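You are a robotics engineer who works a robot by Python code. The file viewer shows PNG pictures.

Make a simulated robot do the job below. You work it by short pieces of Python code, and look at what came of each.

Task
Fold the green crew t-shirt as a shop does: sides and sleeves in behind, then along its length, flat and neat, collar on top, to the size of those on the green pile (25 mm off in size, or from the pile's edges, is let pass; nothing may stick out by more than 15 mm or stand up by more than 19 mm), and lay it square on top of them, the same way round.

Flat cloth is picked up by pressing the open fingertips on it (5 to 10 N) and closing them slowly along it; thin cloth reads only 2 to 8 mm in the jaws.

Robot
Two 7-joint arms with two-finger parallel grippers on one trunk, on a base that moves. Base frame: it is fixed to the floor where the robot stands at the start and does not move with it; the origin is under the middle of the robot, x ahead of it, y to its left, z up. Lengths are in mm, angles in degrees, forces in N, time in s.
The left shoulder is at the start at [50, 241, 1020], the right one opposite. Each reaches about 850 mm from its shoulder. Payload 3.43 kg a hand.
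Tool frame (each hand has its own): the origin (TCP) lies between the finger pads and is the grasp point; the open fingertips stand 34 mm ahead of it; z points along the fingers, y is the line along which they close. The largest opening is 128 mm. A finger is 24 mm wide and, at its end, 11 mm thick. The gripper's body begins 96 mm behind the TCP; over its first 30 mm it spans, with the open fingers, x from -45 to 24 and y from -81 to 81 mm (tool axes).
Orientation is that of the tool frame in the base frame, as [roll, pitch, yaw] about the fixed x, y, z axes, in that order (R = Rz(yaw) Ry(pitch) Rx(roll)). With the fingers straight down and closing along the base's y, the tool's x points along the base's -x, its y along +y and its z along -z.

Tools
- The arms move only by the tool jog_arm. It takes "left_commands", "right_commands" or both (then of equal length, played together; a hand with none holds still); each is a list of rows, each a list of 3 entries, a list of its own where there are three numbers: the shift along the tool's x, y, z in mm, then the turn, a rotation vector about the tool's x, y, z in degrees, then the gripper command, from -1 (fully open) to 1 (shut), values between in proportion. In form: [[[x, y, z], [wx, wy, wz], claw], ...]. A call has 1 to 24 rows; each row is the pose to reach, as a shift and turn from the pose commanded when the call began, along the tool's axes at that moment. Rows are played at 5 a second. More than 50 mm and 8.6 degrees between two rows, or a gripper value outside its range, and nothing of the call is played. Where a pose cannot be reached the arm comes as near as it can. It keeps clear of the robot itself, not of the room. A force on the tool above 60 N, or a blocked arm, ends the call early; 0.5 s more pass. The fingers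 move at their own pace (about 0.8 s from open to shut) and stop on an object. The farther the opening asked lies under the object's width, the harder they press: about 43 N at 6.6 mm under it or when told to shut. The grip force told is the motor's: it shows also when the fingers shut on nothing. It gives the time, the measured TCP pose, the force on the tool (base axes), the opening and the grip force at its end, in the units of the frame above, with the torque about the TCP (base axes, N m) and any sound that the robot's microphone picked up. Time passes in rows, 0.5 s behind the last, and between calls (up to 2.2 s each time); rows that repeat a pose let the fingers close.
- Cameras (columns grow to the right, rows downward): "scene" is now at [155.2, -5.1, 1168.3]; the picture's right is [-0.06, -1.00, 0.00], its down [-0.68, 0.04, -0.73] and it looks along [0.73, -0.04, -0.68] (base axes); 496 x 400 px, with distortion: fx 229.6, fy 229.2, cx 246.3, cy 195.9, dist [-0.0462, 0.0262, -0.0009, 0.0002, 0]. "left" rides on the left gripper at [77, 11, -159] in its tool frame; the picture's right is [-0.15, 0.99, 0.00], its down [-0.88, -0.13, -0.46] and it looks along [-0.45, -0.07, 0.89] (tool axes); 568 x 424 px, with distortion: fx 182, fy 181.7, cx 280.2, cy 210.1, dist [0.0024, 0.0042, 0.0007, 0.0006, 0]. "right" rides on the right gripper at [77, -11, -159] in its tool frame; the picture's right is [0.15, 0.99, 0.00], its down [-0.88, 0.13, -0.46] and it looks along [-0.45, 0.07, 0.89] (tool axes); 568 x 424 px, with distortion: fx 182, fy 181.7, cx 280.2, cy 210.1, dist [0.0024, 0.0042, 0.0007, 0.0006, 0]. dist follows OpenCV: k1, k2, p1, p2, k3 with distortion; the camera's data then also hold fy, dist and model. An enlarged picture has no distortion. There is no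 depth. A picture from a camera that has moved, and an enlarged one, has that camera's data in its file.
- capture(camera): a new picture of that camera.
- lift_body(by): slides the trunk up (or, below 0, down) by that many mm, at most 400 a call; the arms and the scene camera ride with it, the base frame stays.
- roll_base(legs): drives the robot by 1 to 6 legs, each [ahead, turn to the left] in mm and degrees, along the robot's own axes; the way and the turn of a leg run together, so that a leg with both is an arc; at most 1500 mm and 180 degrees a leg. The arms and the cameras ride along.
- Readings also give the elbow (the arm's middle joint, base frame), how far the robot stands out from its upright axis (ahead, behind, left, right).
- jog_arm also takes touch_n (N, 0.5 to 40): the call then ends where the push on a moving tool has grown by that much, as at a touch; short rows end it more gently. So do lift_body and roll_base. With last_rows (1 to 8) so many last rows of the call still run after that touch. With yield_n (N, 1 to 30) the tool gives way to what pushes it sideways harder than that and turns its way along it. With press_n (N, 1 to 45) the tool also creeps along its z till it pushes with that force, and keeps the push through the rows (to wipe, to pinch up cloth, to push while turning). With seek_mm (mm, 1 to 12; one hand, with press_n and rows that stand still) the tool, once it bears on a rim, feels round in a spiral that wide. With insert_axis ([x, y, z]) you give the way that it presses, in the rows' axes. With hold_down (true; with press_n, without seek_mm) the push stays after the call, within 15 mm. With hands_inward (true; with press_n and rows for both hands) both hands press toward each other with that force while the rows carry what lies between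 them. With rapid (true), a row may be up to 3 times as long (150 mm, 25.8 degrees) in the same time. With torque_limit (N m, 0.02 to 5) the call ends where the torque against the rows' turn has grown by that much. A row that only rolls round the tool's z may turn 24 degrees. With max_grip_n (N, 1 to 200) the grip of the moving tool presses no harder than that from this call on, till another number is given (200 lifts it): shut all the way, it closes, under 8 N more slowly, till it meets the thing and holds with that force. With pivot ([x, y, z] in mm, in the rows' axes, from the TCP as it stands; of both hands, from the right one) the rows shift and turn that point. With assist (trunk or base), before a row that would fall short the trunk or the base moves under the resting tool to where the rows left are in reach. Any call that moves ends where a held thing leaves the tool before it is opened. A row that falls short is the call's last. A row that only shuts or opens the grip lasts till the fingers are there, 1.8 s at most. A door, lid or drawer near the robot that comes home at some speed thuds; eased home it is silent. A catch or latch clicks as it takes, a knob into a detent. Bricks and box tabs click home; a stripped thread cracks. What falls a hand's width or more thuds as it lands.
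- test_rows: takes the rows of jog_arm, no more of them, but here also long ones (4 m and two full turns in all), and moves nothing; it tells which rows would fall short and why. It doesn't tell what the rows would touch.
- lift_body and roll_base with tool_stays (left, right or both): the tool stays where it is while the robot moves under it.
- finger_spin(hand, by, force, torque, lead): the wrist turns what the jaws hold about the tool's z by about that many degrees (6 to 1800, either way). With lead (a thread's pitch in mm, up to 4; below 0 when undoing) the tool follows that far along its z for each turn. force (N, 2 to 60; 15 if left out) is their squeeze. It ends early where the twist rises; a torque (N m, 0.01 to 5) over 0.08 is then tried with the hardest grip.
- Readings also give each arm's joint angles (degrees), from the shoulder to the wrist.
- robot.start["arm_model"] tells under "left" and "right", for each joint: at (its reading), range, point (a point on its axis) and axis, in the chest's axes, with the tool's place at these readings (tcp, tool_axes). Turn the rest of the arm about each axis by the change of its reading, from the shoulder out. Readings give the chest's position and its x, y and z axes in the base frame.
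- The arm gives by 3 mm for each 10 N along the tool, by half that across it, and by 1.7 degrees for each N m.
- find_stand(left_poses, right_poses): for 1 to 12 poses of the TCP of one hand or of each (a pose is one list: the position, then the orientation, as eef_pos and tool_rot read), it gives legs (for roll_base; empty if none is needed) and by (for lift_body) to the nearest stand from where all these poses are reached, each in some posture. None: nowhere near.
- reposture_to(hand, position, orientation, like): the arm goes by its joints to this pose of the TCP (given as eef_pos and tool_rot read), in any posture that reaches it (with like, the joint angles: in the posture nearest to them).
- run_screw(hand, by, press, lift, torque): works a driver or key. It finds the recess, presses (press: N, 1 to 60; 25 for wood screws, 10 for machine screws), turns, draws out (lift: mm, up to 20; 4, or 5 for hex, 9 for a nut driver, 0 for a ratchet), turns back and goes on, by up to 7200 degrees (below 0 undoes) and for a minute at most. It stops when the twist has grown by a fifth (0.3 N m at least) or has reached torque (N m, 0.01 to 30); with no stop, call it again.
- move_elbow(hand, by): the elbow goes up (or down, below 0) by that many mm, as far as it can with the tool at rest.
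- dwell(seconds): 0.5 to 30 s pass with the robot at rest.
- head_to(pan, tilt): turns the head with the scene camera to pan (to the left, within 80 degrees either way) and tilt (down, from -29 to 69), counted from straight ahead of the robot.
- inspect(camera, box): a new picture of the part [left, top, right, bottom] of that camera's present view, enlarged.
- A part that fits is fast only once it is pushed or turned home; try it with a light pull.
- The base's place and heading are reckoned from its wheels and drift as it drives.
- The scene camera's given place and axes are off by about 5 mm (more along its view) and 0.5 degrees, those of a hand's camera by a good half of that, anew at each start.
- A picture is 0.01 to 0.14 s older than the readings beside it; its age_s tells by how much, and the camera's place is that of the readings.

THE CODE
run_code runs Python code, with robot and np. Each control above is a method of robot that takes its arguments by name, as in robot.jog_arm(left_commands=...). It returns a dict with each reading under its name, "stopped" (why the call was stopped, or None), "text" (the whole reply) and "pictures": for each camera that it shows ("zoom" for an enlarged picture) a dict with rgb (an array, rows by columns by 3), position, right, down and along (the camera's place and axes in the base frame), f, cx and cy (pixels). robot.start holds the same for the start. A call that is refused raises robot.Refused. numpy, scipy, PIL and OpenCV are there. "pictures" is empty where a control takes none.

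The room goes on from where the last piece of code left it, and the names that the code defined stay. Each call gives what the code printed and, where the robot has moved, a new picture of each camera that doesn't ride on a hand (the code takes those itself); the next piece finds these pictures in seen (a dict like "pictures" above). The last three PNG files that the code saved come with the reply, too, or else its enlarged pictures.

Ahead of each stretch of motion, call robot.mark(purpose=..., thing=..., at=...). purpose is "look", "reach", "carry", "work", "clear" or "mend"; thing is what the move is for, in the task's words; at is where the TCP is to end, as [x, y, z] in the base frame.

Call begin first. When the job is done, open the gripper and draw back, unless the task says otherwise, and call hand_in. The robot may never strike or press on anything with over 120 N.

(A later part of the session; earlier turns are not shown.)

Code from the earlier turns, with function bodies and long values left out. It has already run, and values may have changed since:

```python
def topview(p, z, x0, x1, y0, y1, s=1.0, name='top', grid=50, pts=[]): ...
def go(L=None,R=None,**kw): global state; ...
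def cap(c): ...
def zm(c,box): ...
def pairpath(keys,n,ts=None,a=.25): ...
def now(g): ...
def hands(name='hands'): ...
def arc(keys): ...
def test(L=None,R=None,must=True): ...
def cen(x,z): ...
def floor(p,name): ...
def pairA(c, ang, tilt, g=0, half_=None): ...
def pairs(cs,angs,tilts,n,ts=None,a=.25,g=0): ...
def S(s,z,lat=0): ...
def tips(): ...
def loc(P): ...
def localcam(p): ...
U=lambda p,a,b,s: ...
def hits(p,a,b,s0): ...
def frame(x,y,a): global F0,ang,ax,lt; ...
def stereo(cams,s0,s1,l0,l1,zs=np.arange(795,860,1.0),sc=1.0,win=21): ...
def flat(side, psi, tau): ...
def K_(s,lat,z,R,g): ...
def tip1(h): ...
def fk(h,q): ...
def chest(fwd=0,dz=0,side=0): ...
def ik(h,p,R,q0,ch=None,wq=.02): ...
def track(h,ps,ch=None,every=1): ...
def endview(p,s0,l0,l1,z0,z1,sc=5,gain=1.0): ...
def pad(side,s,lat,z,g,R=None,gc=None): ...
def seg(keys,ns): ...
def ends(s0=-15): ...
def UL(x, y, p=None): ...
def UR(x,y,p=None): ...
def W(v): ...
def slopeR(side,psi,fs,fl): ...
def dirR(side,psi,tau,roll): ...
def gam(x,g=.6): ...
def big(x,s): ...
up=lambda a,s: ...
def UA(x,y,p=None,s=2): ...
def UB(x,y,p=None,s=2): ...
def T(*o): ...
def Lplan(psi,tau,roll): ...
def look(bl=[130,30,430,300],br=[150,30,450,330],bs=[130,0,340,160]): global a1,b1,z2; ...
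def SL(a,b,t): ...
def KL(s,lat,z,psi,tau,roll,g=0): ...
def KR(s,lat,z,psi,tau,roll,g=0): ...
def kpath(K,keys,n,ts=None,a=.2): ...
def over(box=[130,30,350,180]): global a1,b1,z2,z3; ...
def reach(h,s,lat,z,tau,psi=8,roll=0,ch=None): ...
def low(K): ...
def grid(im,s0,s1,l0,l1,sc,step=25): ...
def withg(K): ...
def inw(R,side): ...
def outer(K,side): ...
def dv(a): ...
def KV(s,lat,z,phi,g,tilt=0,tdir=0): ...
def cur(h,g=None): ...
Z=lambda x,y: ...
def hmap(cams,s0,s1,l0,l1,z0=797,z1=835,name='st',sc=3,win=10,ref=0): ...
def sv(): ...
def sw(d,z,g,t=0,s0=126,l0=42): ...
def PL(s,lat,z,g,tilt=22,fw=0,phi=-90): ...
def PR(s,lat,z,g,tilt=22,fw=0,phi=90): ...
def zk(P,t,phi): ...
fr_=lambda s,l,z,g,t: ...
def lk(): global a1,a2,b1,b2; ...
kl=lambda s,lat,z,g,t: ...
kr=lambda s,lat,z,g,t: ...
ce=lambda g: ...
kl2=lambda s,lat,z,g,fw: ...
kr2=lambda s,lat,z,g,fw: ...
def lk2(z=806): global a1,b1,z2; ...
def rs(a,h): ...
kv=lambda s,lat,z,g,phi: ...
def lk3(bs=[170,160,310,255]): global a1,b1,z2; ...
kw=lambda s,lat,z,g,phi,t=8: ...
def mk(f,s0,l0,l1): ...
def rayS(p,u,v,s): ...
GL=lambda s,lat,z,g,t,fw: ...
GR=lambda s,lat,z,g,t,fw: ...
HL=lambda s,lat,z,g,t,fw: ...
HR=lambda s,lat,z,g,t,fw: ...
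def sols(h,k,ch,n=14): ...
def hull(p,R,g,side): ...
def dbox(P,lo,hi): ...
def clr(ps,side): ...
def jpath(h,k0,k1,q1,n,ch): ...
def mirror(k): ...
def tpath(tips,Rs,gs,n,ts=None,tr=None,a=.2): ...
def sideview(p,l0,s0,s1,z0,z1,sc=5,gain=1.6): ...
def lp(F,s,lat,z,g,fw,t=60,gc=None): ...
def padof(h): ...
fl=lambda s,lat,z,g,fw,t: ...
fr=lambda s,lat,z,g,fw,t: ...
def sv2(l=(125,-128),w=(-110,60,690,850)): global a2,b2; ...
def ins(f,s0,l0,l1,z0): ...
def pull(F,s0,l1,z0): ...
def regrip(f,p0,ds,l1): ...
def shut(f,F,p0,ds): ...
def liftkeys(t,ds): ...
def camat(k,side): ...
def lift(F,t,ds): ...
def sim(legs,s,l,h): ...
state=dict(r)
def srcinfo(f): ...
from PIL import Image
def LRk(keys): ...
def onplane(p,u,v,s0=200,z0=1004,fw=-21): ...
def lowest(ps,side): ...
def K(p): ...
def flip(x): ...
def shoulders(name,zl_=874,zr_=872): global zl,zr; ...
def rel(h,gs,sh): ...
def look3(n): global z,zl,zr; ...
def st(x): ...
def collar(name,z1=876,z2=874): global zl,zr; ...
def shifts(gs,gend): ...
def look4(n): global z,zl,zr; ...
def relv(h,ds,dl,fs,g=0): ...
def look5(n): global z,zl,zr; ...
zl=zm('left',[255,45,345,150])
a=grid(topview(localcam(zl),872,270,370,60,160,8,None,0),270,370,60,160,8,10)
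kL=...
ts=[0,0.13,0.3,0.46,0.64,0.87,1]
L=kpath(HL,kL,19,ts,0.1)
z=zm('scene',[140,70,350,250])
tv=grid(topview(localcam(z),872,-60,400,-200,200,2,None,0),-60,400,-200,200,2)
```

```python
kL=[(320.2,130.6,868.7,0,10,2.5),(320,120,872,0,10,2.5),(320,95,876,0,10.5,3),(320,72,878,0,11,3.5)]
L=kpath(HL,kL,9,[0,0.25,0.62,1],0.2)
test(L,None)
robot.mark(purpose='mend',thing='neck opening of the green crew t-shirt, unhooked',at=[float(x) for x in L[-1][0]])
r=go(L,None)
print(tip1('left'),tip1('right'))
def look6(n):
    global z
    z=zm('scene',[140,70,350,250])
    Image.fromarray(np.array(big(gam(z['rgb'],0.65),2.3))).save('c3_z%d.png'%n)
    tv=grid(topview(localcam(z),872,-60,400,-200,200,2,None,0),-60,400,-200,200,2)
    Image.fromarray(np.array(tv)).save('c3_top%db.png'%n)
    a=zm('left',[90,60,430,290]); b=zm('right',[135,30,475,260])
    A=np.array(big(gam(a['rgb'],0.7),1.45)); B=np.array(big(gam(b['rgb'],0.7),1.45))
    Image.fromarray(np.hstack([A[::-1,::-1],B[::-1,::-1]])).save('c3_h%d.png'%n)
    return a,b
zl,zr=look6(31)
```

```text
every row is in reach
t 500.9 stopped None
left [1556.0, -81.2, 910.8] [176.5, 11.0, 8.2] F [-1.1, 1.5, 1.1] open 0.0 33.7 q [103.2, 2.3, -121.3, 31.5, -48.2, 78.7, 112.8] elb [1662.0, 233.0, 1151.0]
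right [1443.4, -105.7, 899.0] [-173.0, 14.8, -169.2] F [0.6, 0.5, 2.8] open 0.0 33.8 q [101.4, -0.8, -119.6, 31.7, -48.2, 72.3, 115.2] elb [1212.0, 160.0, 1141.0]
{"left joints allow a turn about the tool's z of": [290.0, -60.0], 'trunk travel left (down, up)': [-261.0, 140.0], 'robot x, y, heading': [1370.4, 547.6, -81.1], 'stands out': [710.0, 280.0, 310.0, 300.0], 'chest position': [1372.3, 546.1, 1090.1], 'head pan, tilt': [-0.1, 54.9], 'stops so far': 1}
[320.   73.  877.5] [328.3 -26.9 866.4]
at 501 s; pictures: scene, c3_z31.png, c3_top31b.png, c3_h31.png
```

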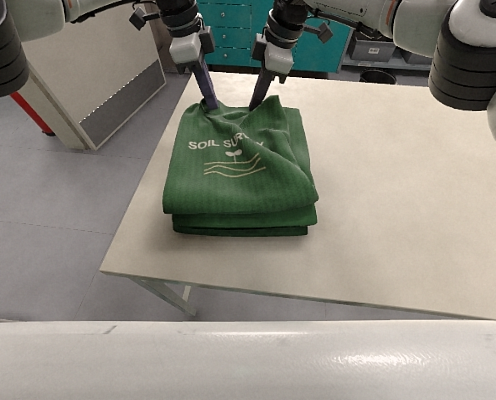

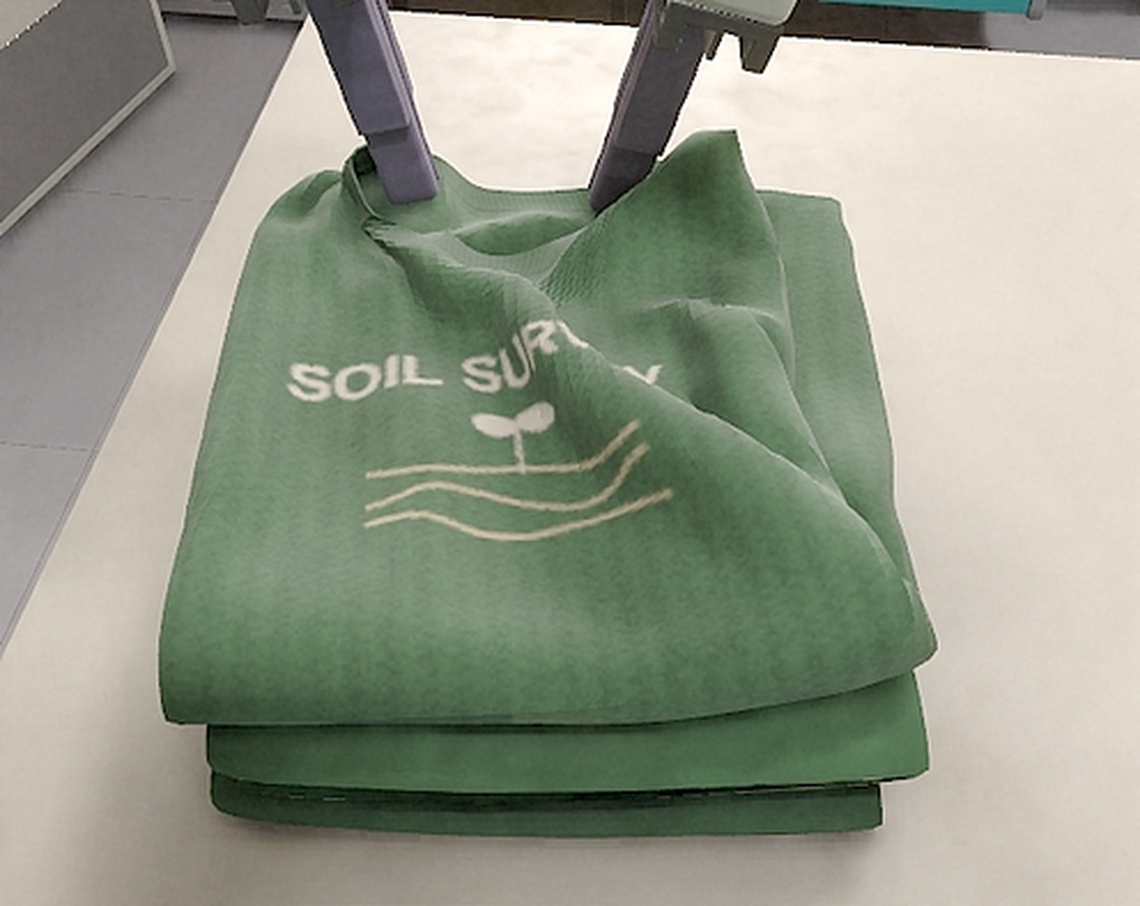

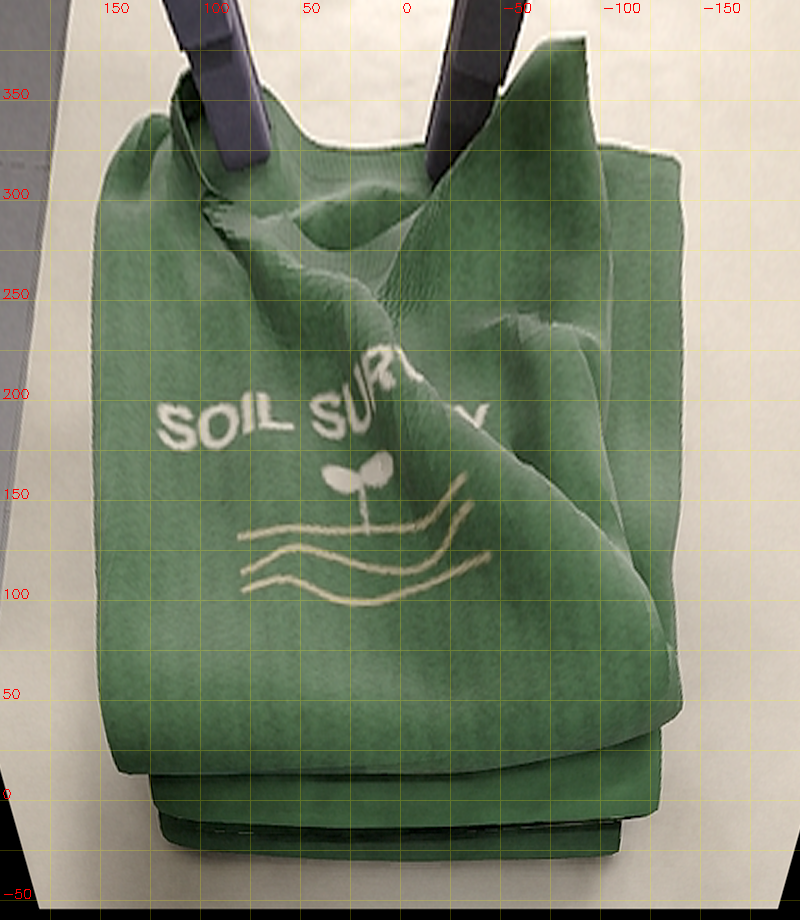

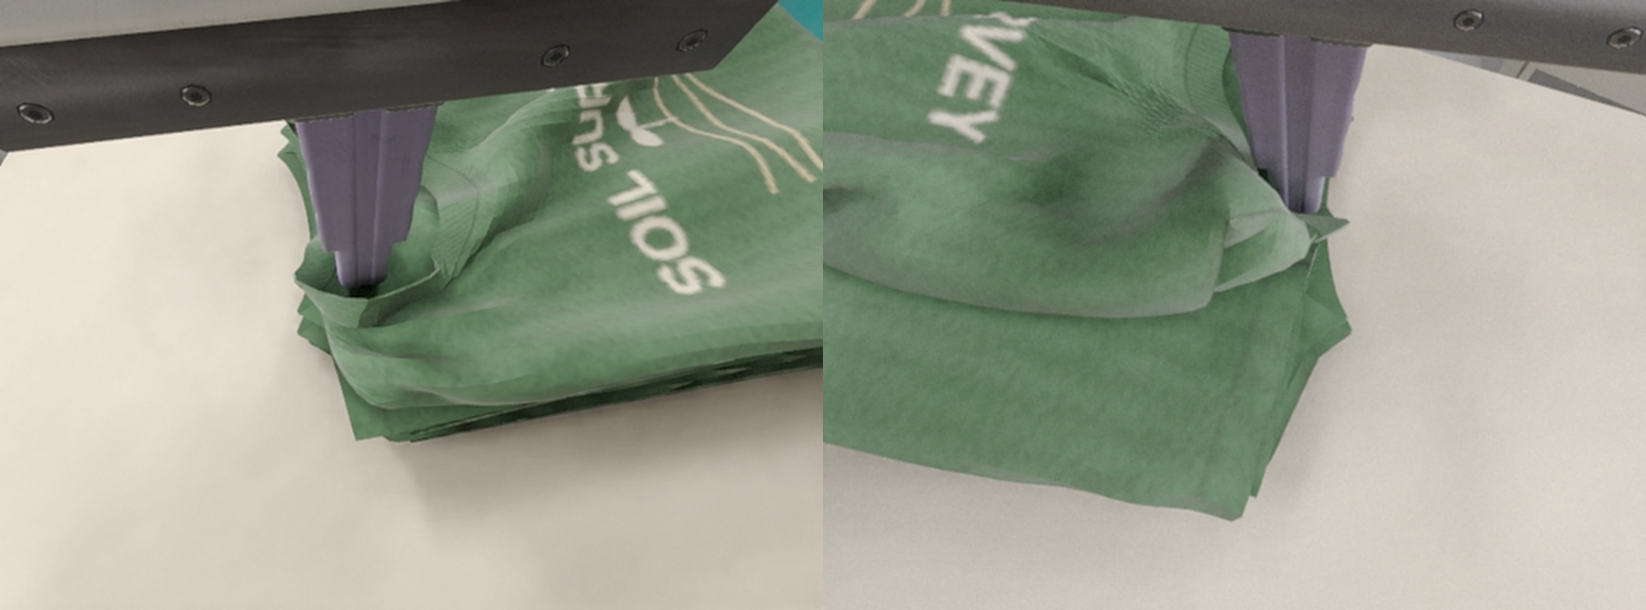

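```python
kL=[(320,73,877.5,0,11,3.5),(320,72,900,0,11,4),(318,73,930,0,11,4),(314,76,955,0,11,4)]
kR=[(328.3,-26.9,866.4,0,15,7),(327,-22,885,0,14,7),(323,-24,925,0,13,6),(316,-34,955,0,12,5)]
L=kpath(HL,kL,9,[0,0.3,0.7,1],0.2); R=kpath(HR,kR,9,[0,0.3,0.7,1],0.2)
test(L,R)
robot.mark(purpose='mend',thing='neck opening of the green crew t-shirt, unhooked',at=[float(x) for x in L[-1][0]])
r=go(L,R)
print(tip1('left'),tip1('right'))
zl,zr=look6(32)
print(loc(zl['position']),loc(zr['position']))
```

```text
every row is in reach
t 503.3 stopped None
left [1558.2, -75.1, 988.3] [175.9, 11.2, 8.6] F [-1.4, 2.4, 1.4] open 0.0 33.3 q [109.7, 1.9, -119.2, 29.1, -47.4, 86.2, 113.3] elb [1658.0, 242.0, 1185.0]
right [1435.8, -96.1, 987.1] [-174.5, 11.9, -169.7] F [-0.4, 1.1, 1.3] open 0.0 33.3 q [107.9, -4.9, -118.1, 22.7, -47.6, 85.9, 114.3] elb [1232.0, 174.0, 1176.0]
{"left joints allow a turn about the tool's z of": [290.0, -60.0], "right joints allow a turn about the tool's z of": [60.0, -280.0], 'trunk travel left (down, up)': [-261.0, 140.0], 'robot x, y, heading': [1370.4, 547.6, -81.1], 'stands out': [700.0, 280.0, 310.0, 300.0], 'chest position': [1372.4, 545.8, 1090.1], 'head pan, tilt': [-0.1, 54.9], 'stops so far': 1}
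[314.7  76.  955. ] [316.8 -34.5 954. ]
[ 312.   188.4 1129.6] [ 311.2 -150.5 1127.2]
at 503 s; pictures: scene, c3_z32.png, c3_top32b.png, c3_h32.png
```

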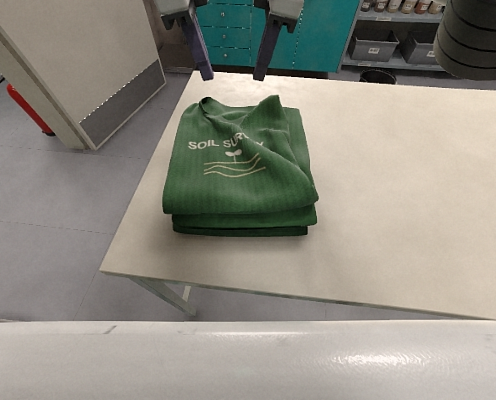

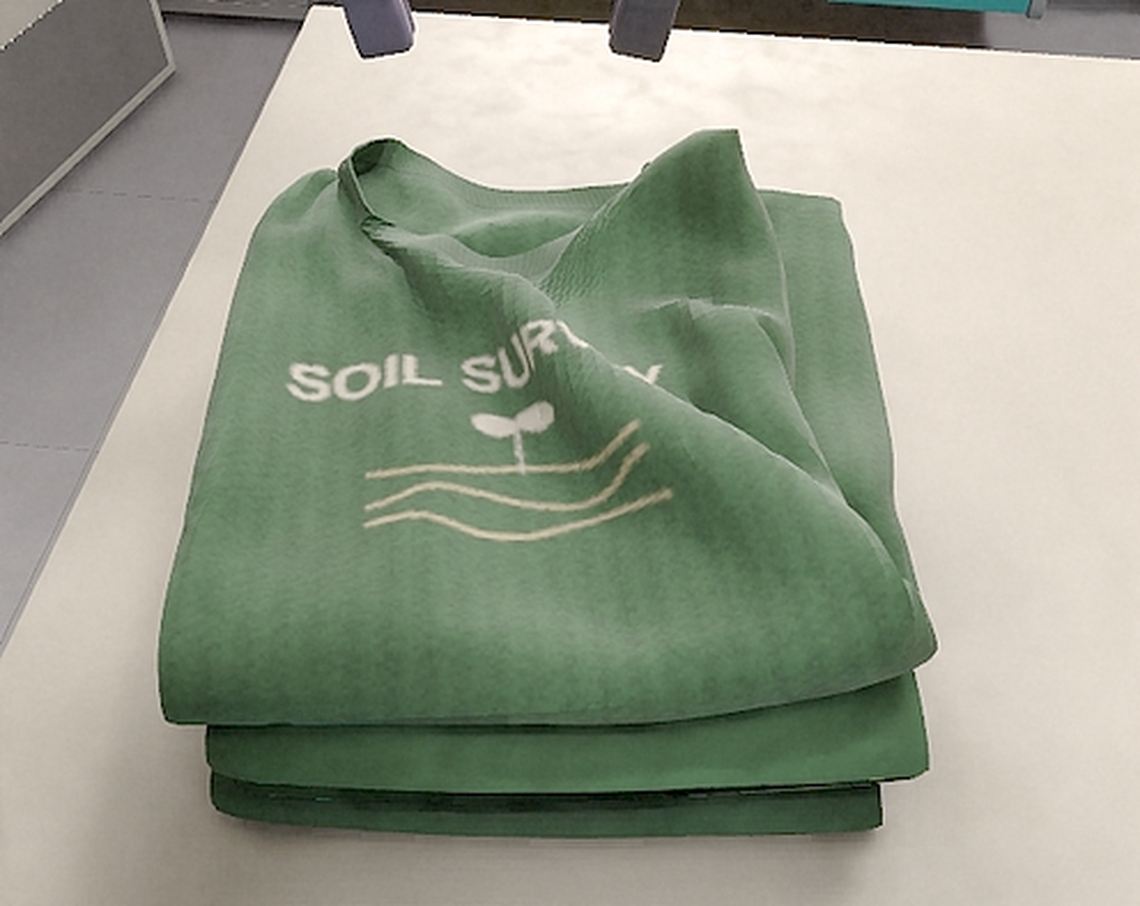

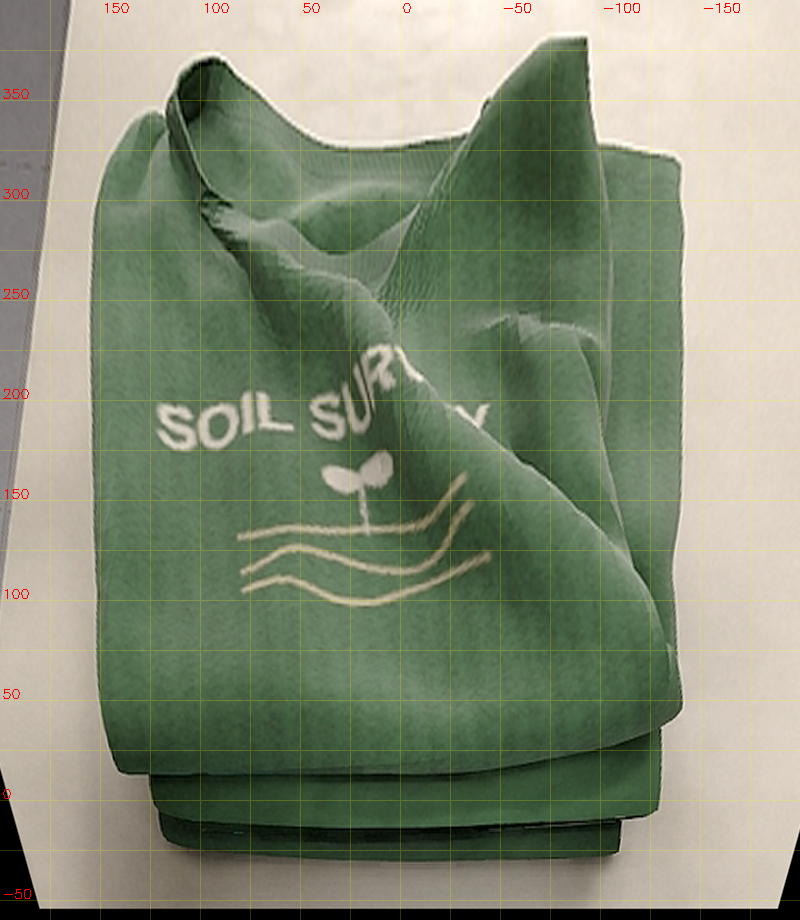

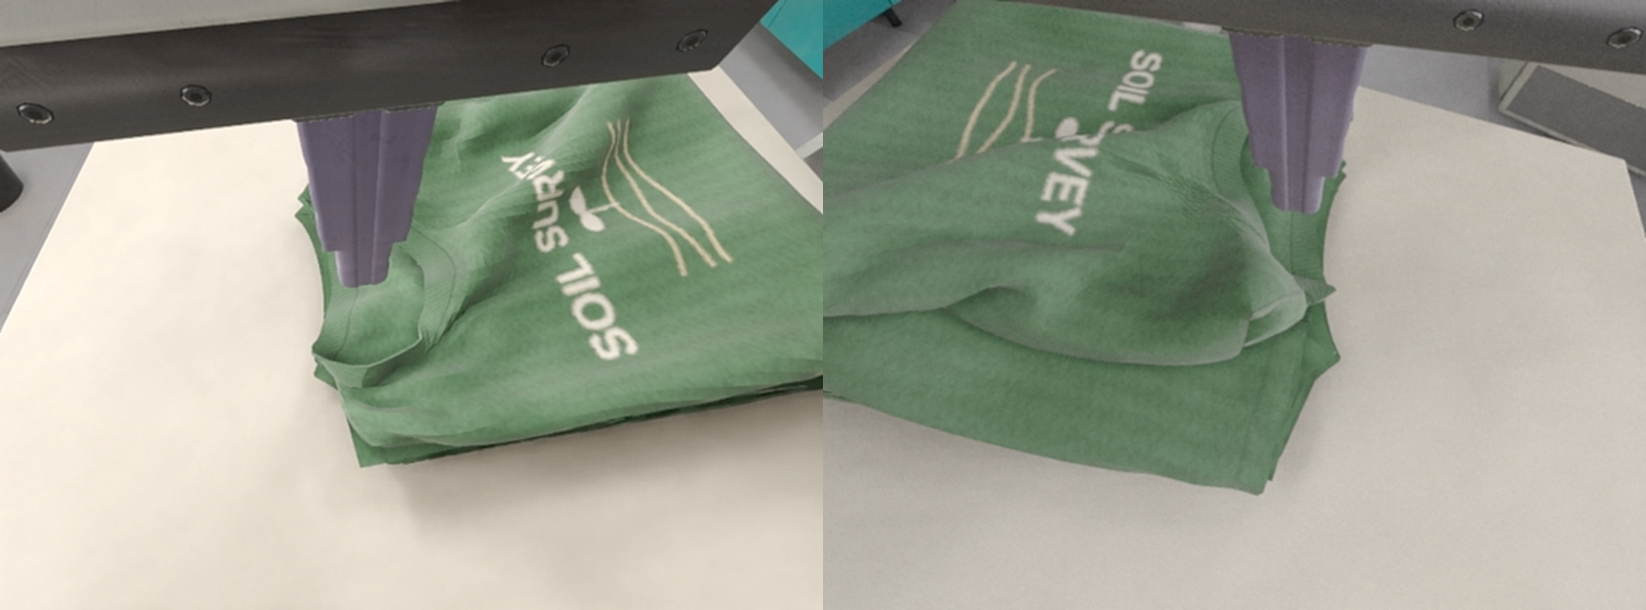

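```python
zr=zm('right',[225,100,375,230]); zs=zm('scene',[235,85,315,145])
a=np.array(grid(topview(localcam(zr),905,230,370,-150,-10,5,None,0),230,370,-150,-10,5,10))
b=np.array(grid(topview(localcam(zs),905,230,370,-150,-10,5,None,0),230,370,-150,-10,5,10))
Image.fromarray(np.hstack([a,b])).save('c3_top33.png')
Image.fromarray(st(np.array(big(gam(zr['rgb'],0.8),2)))[::-1,::-1].copy()).save('c3_z33.png')
pr=cap('right')
Image.fromarray(np.array(grid(topview(localcam(pr),885,-30,380,-200,200,2.2,None,0),-30,380,-200,200,2.2,25))).save('c3_top33r.png')
```

```text
at 503 s; pictures: c3_top33.png, c3_z33.png, c3_top33r.png
```

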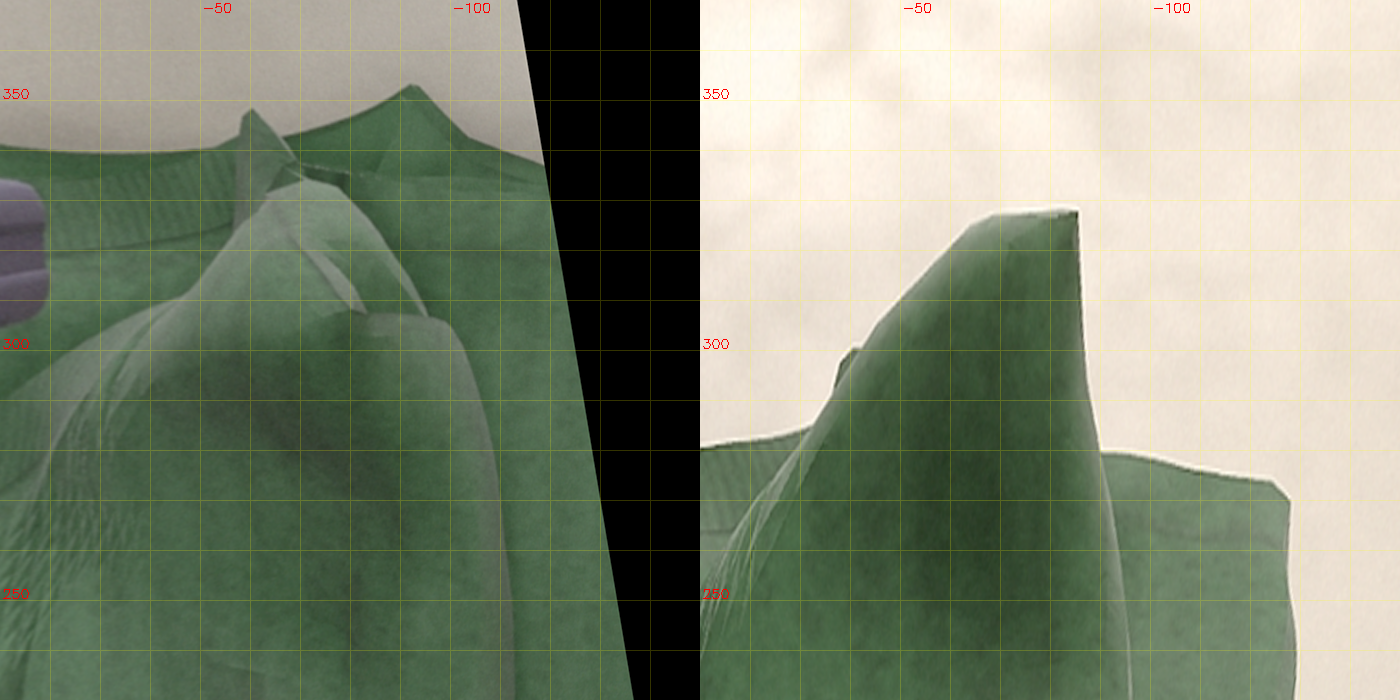

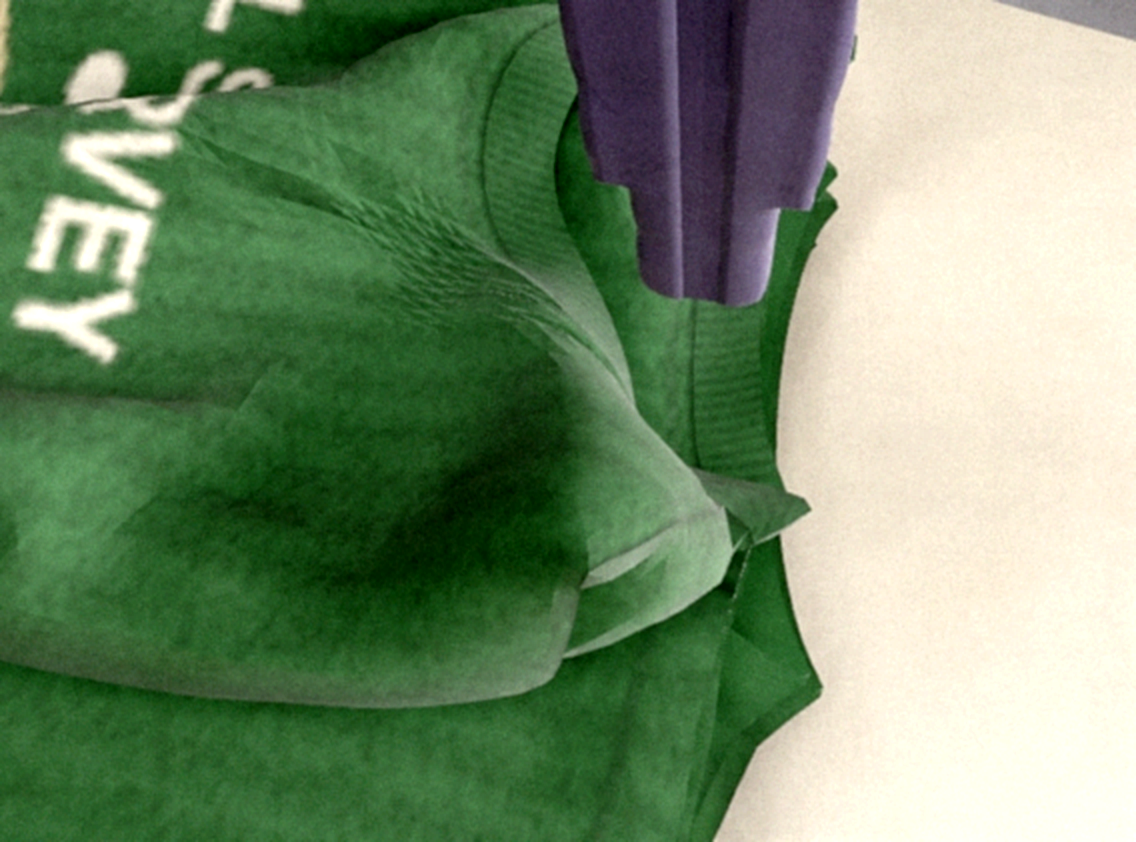

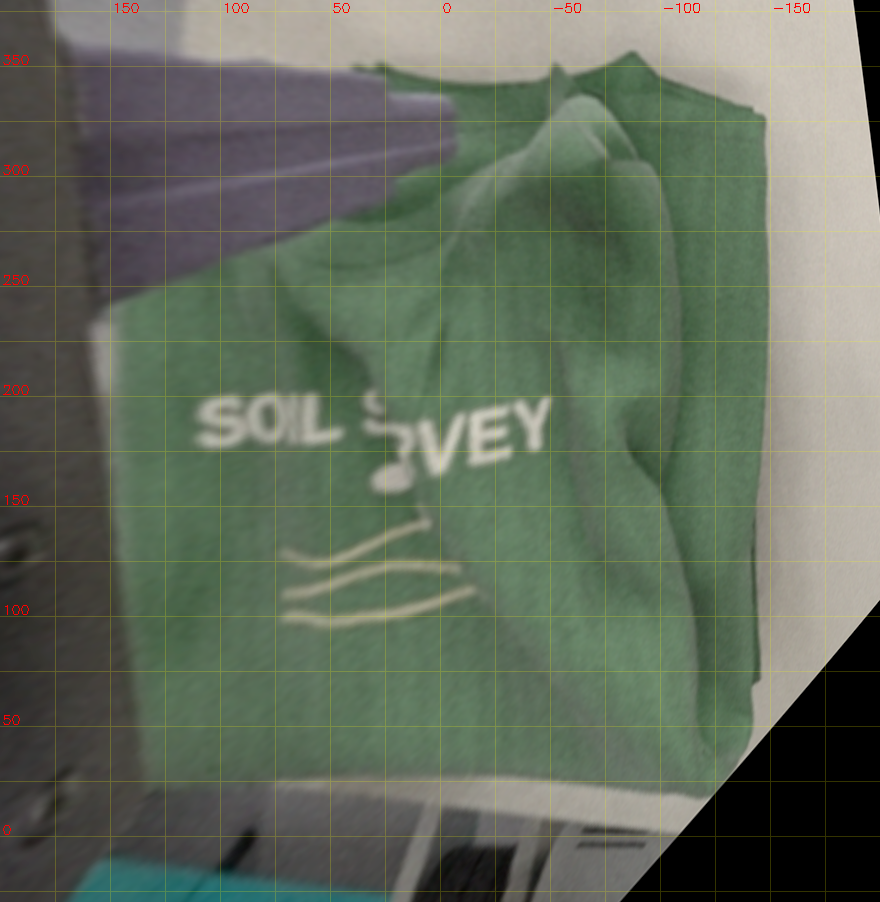

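```python
kR=[(316.8,-34.5,954,0,12,5),(311,-68,950,36,11,2.5),(307,-91,932,56,10,0.5),(306,-93,905,56,10,0),(306,-93,883,56,10,0)]
R=kpath(HR,kR,12,[0,0.27,0.52,0.76,1],0.2)
test(None,R)
robot.mark(purpose='mend',thing='right shoulder corner of the green crew t-shirt',at=[float(x) for x in R[-1][0]])
r=go(None,R)
print(tip1('right'))
zr=zm('right',[200,110,360,240])
Image.fromarray(st(np.array(big(gam(zr['rgb'],0.8),2)))[::-1,::-1].copy()).save('c3_z34.png')
z=zm('scene',[200,70,330,160])
Image.fromarray(np.array(big(gam(z['rgb'],0.6),2))).save('c3_z34s.png')
```

```text
every row is in reach
t 506.1 stopped None
left [1558.1, -74.1, 988.3] [175.9, 11.1, 8.6] F [-1.6, 2.0, 1.3] open 0.0 33.3 q [109.9, 2.2, -119.2, 29.9, -47.4, 86.0, 113.6] elb [1660.0, 242.0, 1187.0]
right [1377.8, -96.7, 915.5] [-179.9, 10.1, -170.7] F [-0.5, 0.9, 1.1] open 55.6 0.0 q [103.5, 3.9, -119.3, 32.4, -49.7, 82.9, 113.2] elb [1187.0, 157.0, 1153.0]
{"right joints allow a turn about the tool's z of": [60.0, -280.0], 'trunk travel left (down, up)': [-261.0, 140.0], 'robot x, y, heading': [1370.4, 547.6, -81.1], 'stands out': [700.0, 280.0, 310.0, 320.0], 'chest position': [1372.4, 545.8, 1090.1], 'head pan, tilt': [-0.1, 54.9], 'stops so far': 1}
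[305.2 -93.  882. ]
at 506 s; pictures: scene, c3_z34.png, c3_z34s.png
```

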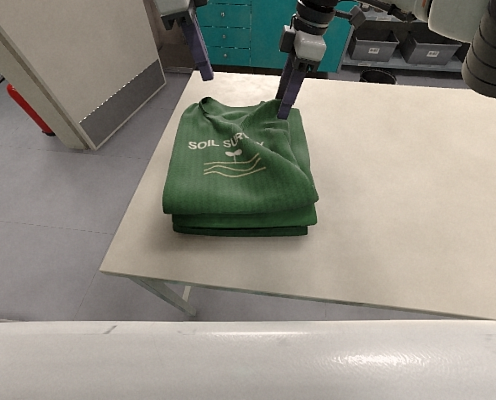

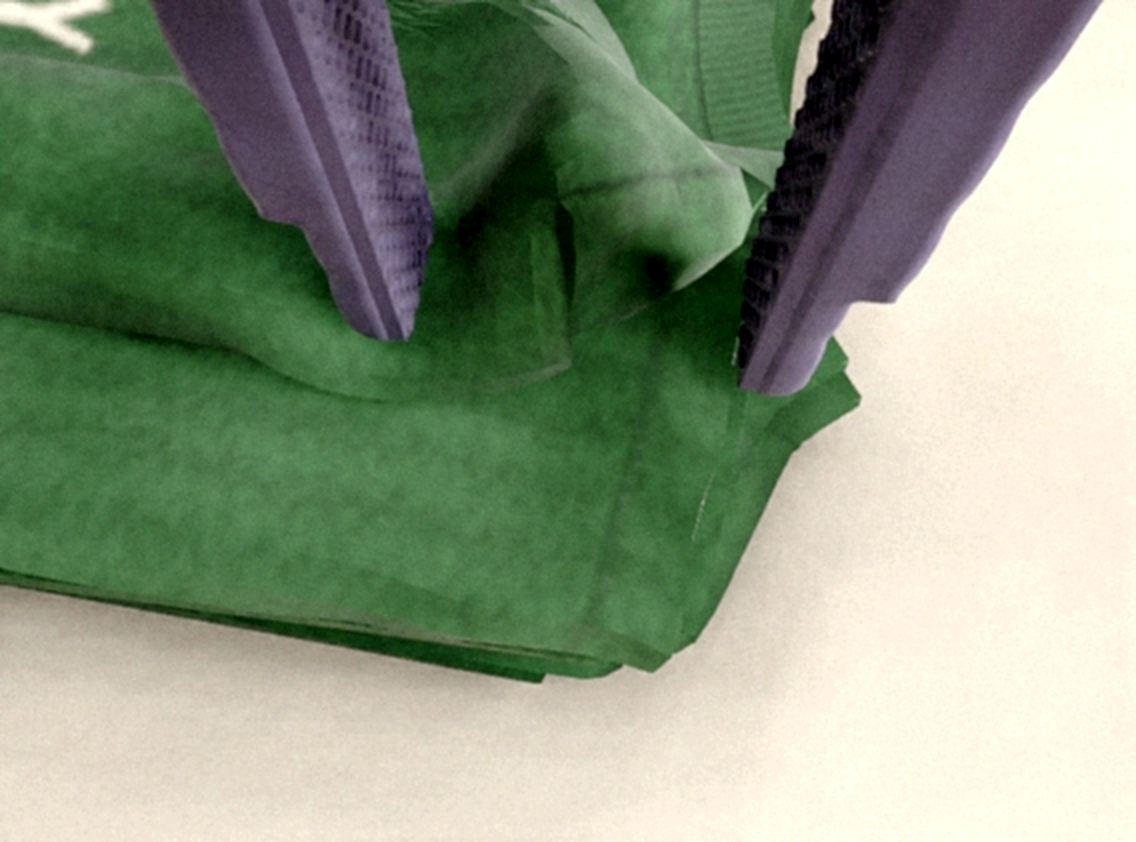

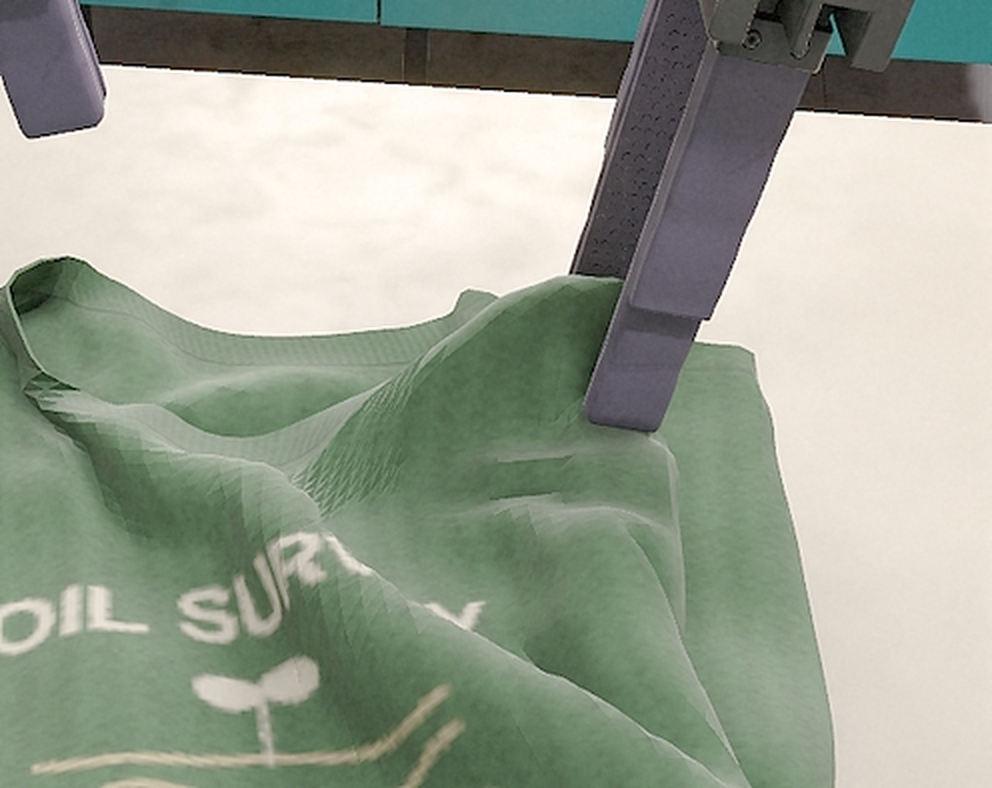

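```python
gs=[48,39,30,21,12,4,0,0,0]; ss=[305,303,300.5,298,295.5,293,291.5,291,291]
R=[HR(s,-93,880,g,10,0) for s,g in zip(ss,gs)]
r=go(None,R)
print(tip1('right'))
if state['right_opening']>1.5:
    kR=[(291,-93,880,0,10,0),(291,-101,888,0,10,0),(292,-128,890,0,10,0)]
    R=kpath(HR,kR,8,[0,0.35,1],0.2)
    robot.mark(purpose='mend',thing='right shoulder corner of the green crew t-shirt, drawn outward',at=[float(x) for x in R[-1][0]])
    r=go(None,R)
    print(tip1('right'))
zl,zr=look6(35)
```

```text
t 508.0 stopped None
left [1558.1, -74.1, 988.3] [176.0, 11.1, 8.6] F [-0.9, 1.7, 1.0] open 0.0 33.3 q [109.9, 2.2, -119.2, 29.9, -47.4, 86.0, 113.6] elb [1660.0, 242.0, 1186.0]
right [1375.5, -83.0, 914.4] [179.7, 9.7, -171.3] F [0.2, -0.2, 1.2] open 3.7 12.5 q [105.7, 7.3, -119.7, 41.3, -50.2, 80.4, 117.6] elb [1168.0, 158.0, 1165.0]
{"right joints allow a turn about the tool's z of": [60.0, -290.0], 'trunk travel left (down, up)': [-261.0, 140.0], 'robot x, y, heading': [1370.4, 547.6, -81.1], 'stands out': [700.0, 280.0, 310.0, 340.0], 'chest position': [1372.4, 545.8, 1090.1], 'head pan, tilt': [-0.1, 54.9], 'stops so far': 1}
[291.1 -93.3 880.9]
t 510.1 stopped None
left [1558.2, -74.1, 988.2] [176.0, 11.1, 8.6] F [-0.8, 1.6, 0.8] open 0.0 33.4 q [109.9, 2.2, -119.2, 29.9, -47.4, 86.0, 113.6] elb [1660.0, 242.0, 1187.0]
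right [1341.3, -89.2, 922.8] [179.7, 10.2, -170.8] F [0.4, 0.3, 0.5] open 3.7 11.9 q [106.9, 12.0, -119.4, 43.6, -50.6, 81.2, 114.7] elb [1142.0, 158.0, 1170.0]
{"right joints allow a turn about the tool's z of": [60.0, -290.0], 'trunk travel left (down, up)': [-261.0, 140.0], 'robot x, y, heading': [1370.4, 547.6, -81.1], 'stands out': [700.0, 280.0, 310.0, 360.0], 'chest position': [1372.5, 545.8, 1090.1], 'head pan, tilt': [-0.1, 54.9], 'stops so far': 1}
[ 291.8 -127.8  889.3]
at 510 s; pictures: scene, c3_z35.png, c3_top35b.png, c3_h35.png
```

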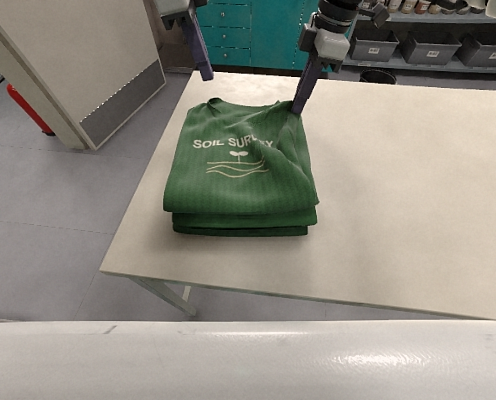

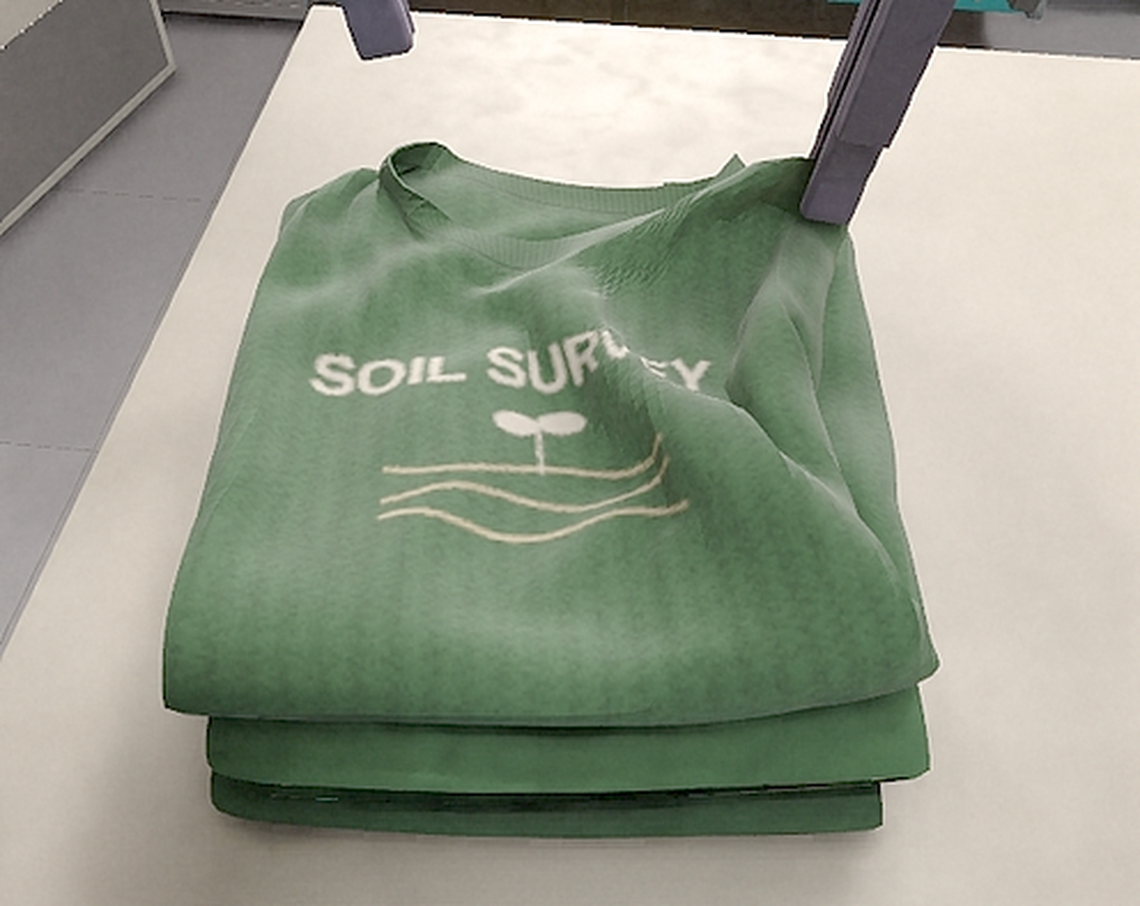

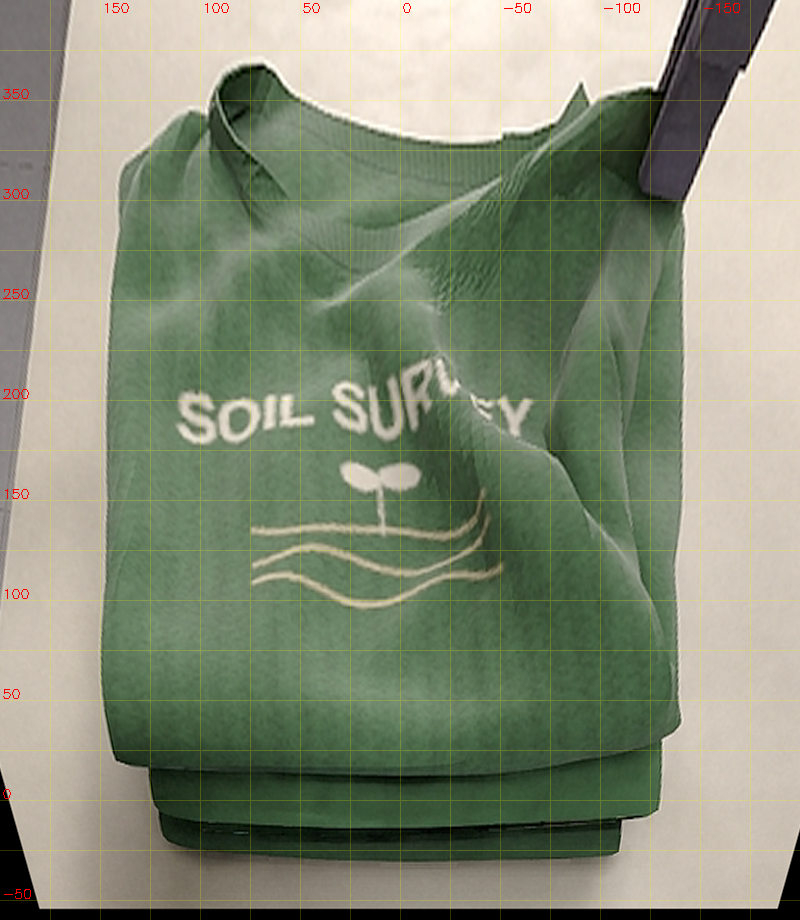

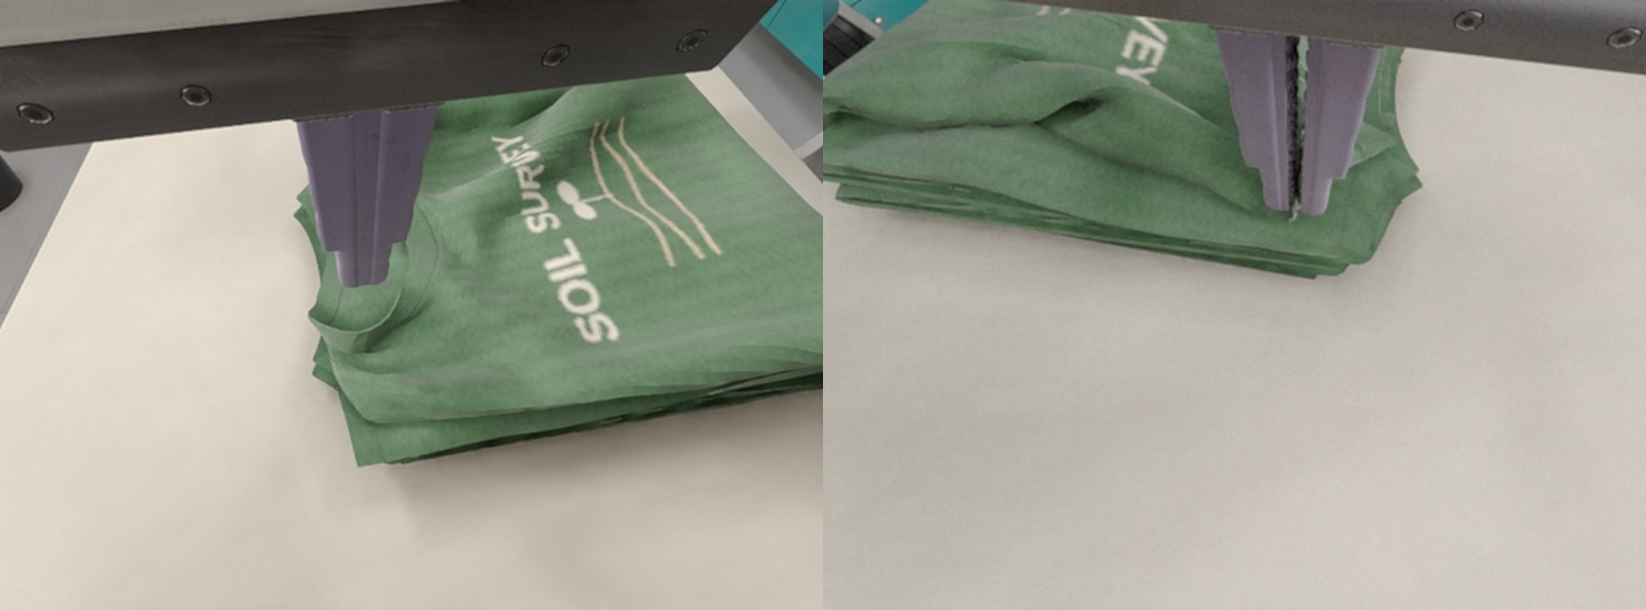

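```python
zr=zm('right',[330,120,530,240]); zs=zm('scene',[250,140,335,240])
print(loc(zr['position']))
Image.fromarray(st(np.array(big(gam(zr['rgb'],0.8),2.4)))[::-1,::-1].copy()).save('c3_z36.png')
Image.fromarray(np.array(big(gam(zs['rgb'],0.65),2.4))).save('c3_z36s.png')
pr=cap('right'); pl=cap('left')
a=np.array(grid(topview(localcam(zr),890,-20,240,-170,0,3,None,0),-20,240,-170,0,3,10))
b=np.array(grid(topview(localcam(zs),890,-20,240,-170,0,3,None,0),-20,240,-170,0,3,10))
zl=zm('left',[90,150,260,290])
c=np.array(grid(topview(localcam(zl),890,-20,240,-170,0,3,None,0),-20,240,-170,0,3,10))
Image.fromarray(np.hstack([a,b,c])).save('c3_top36.png')
```

```text
[ 303.7 -238.5 1065.6]
at 510 s; pictures: c3_z36.png, c3_z36s.png, c3_top36.png
```

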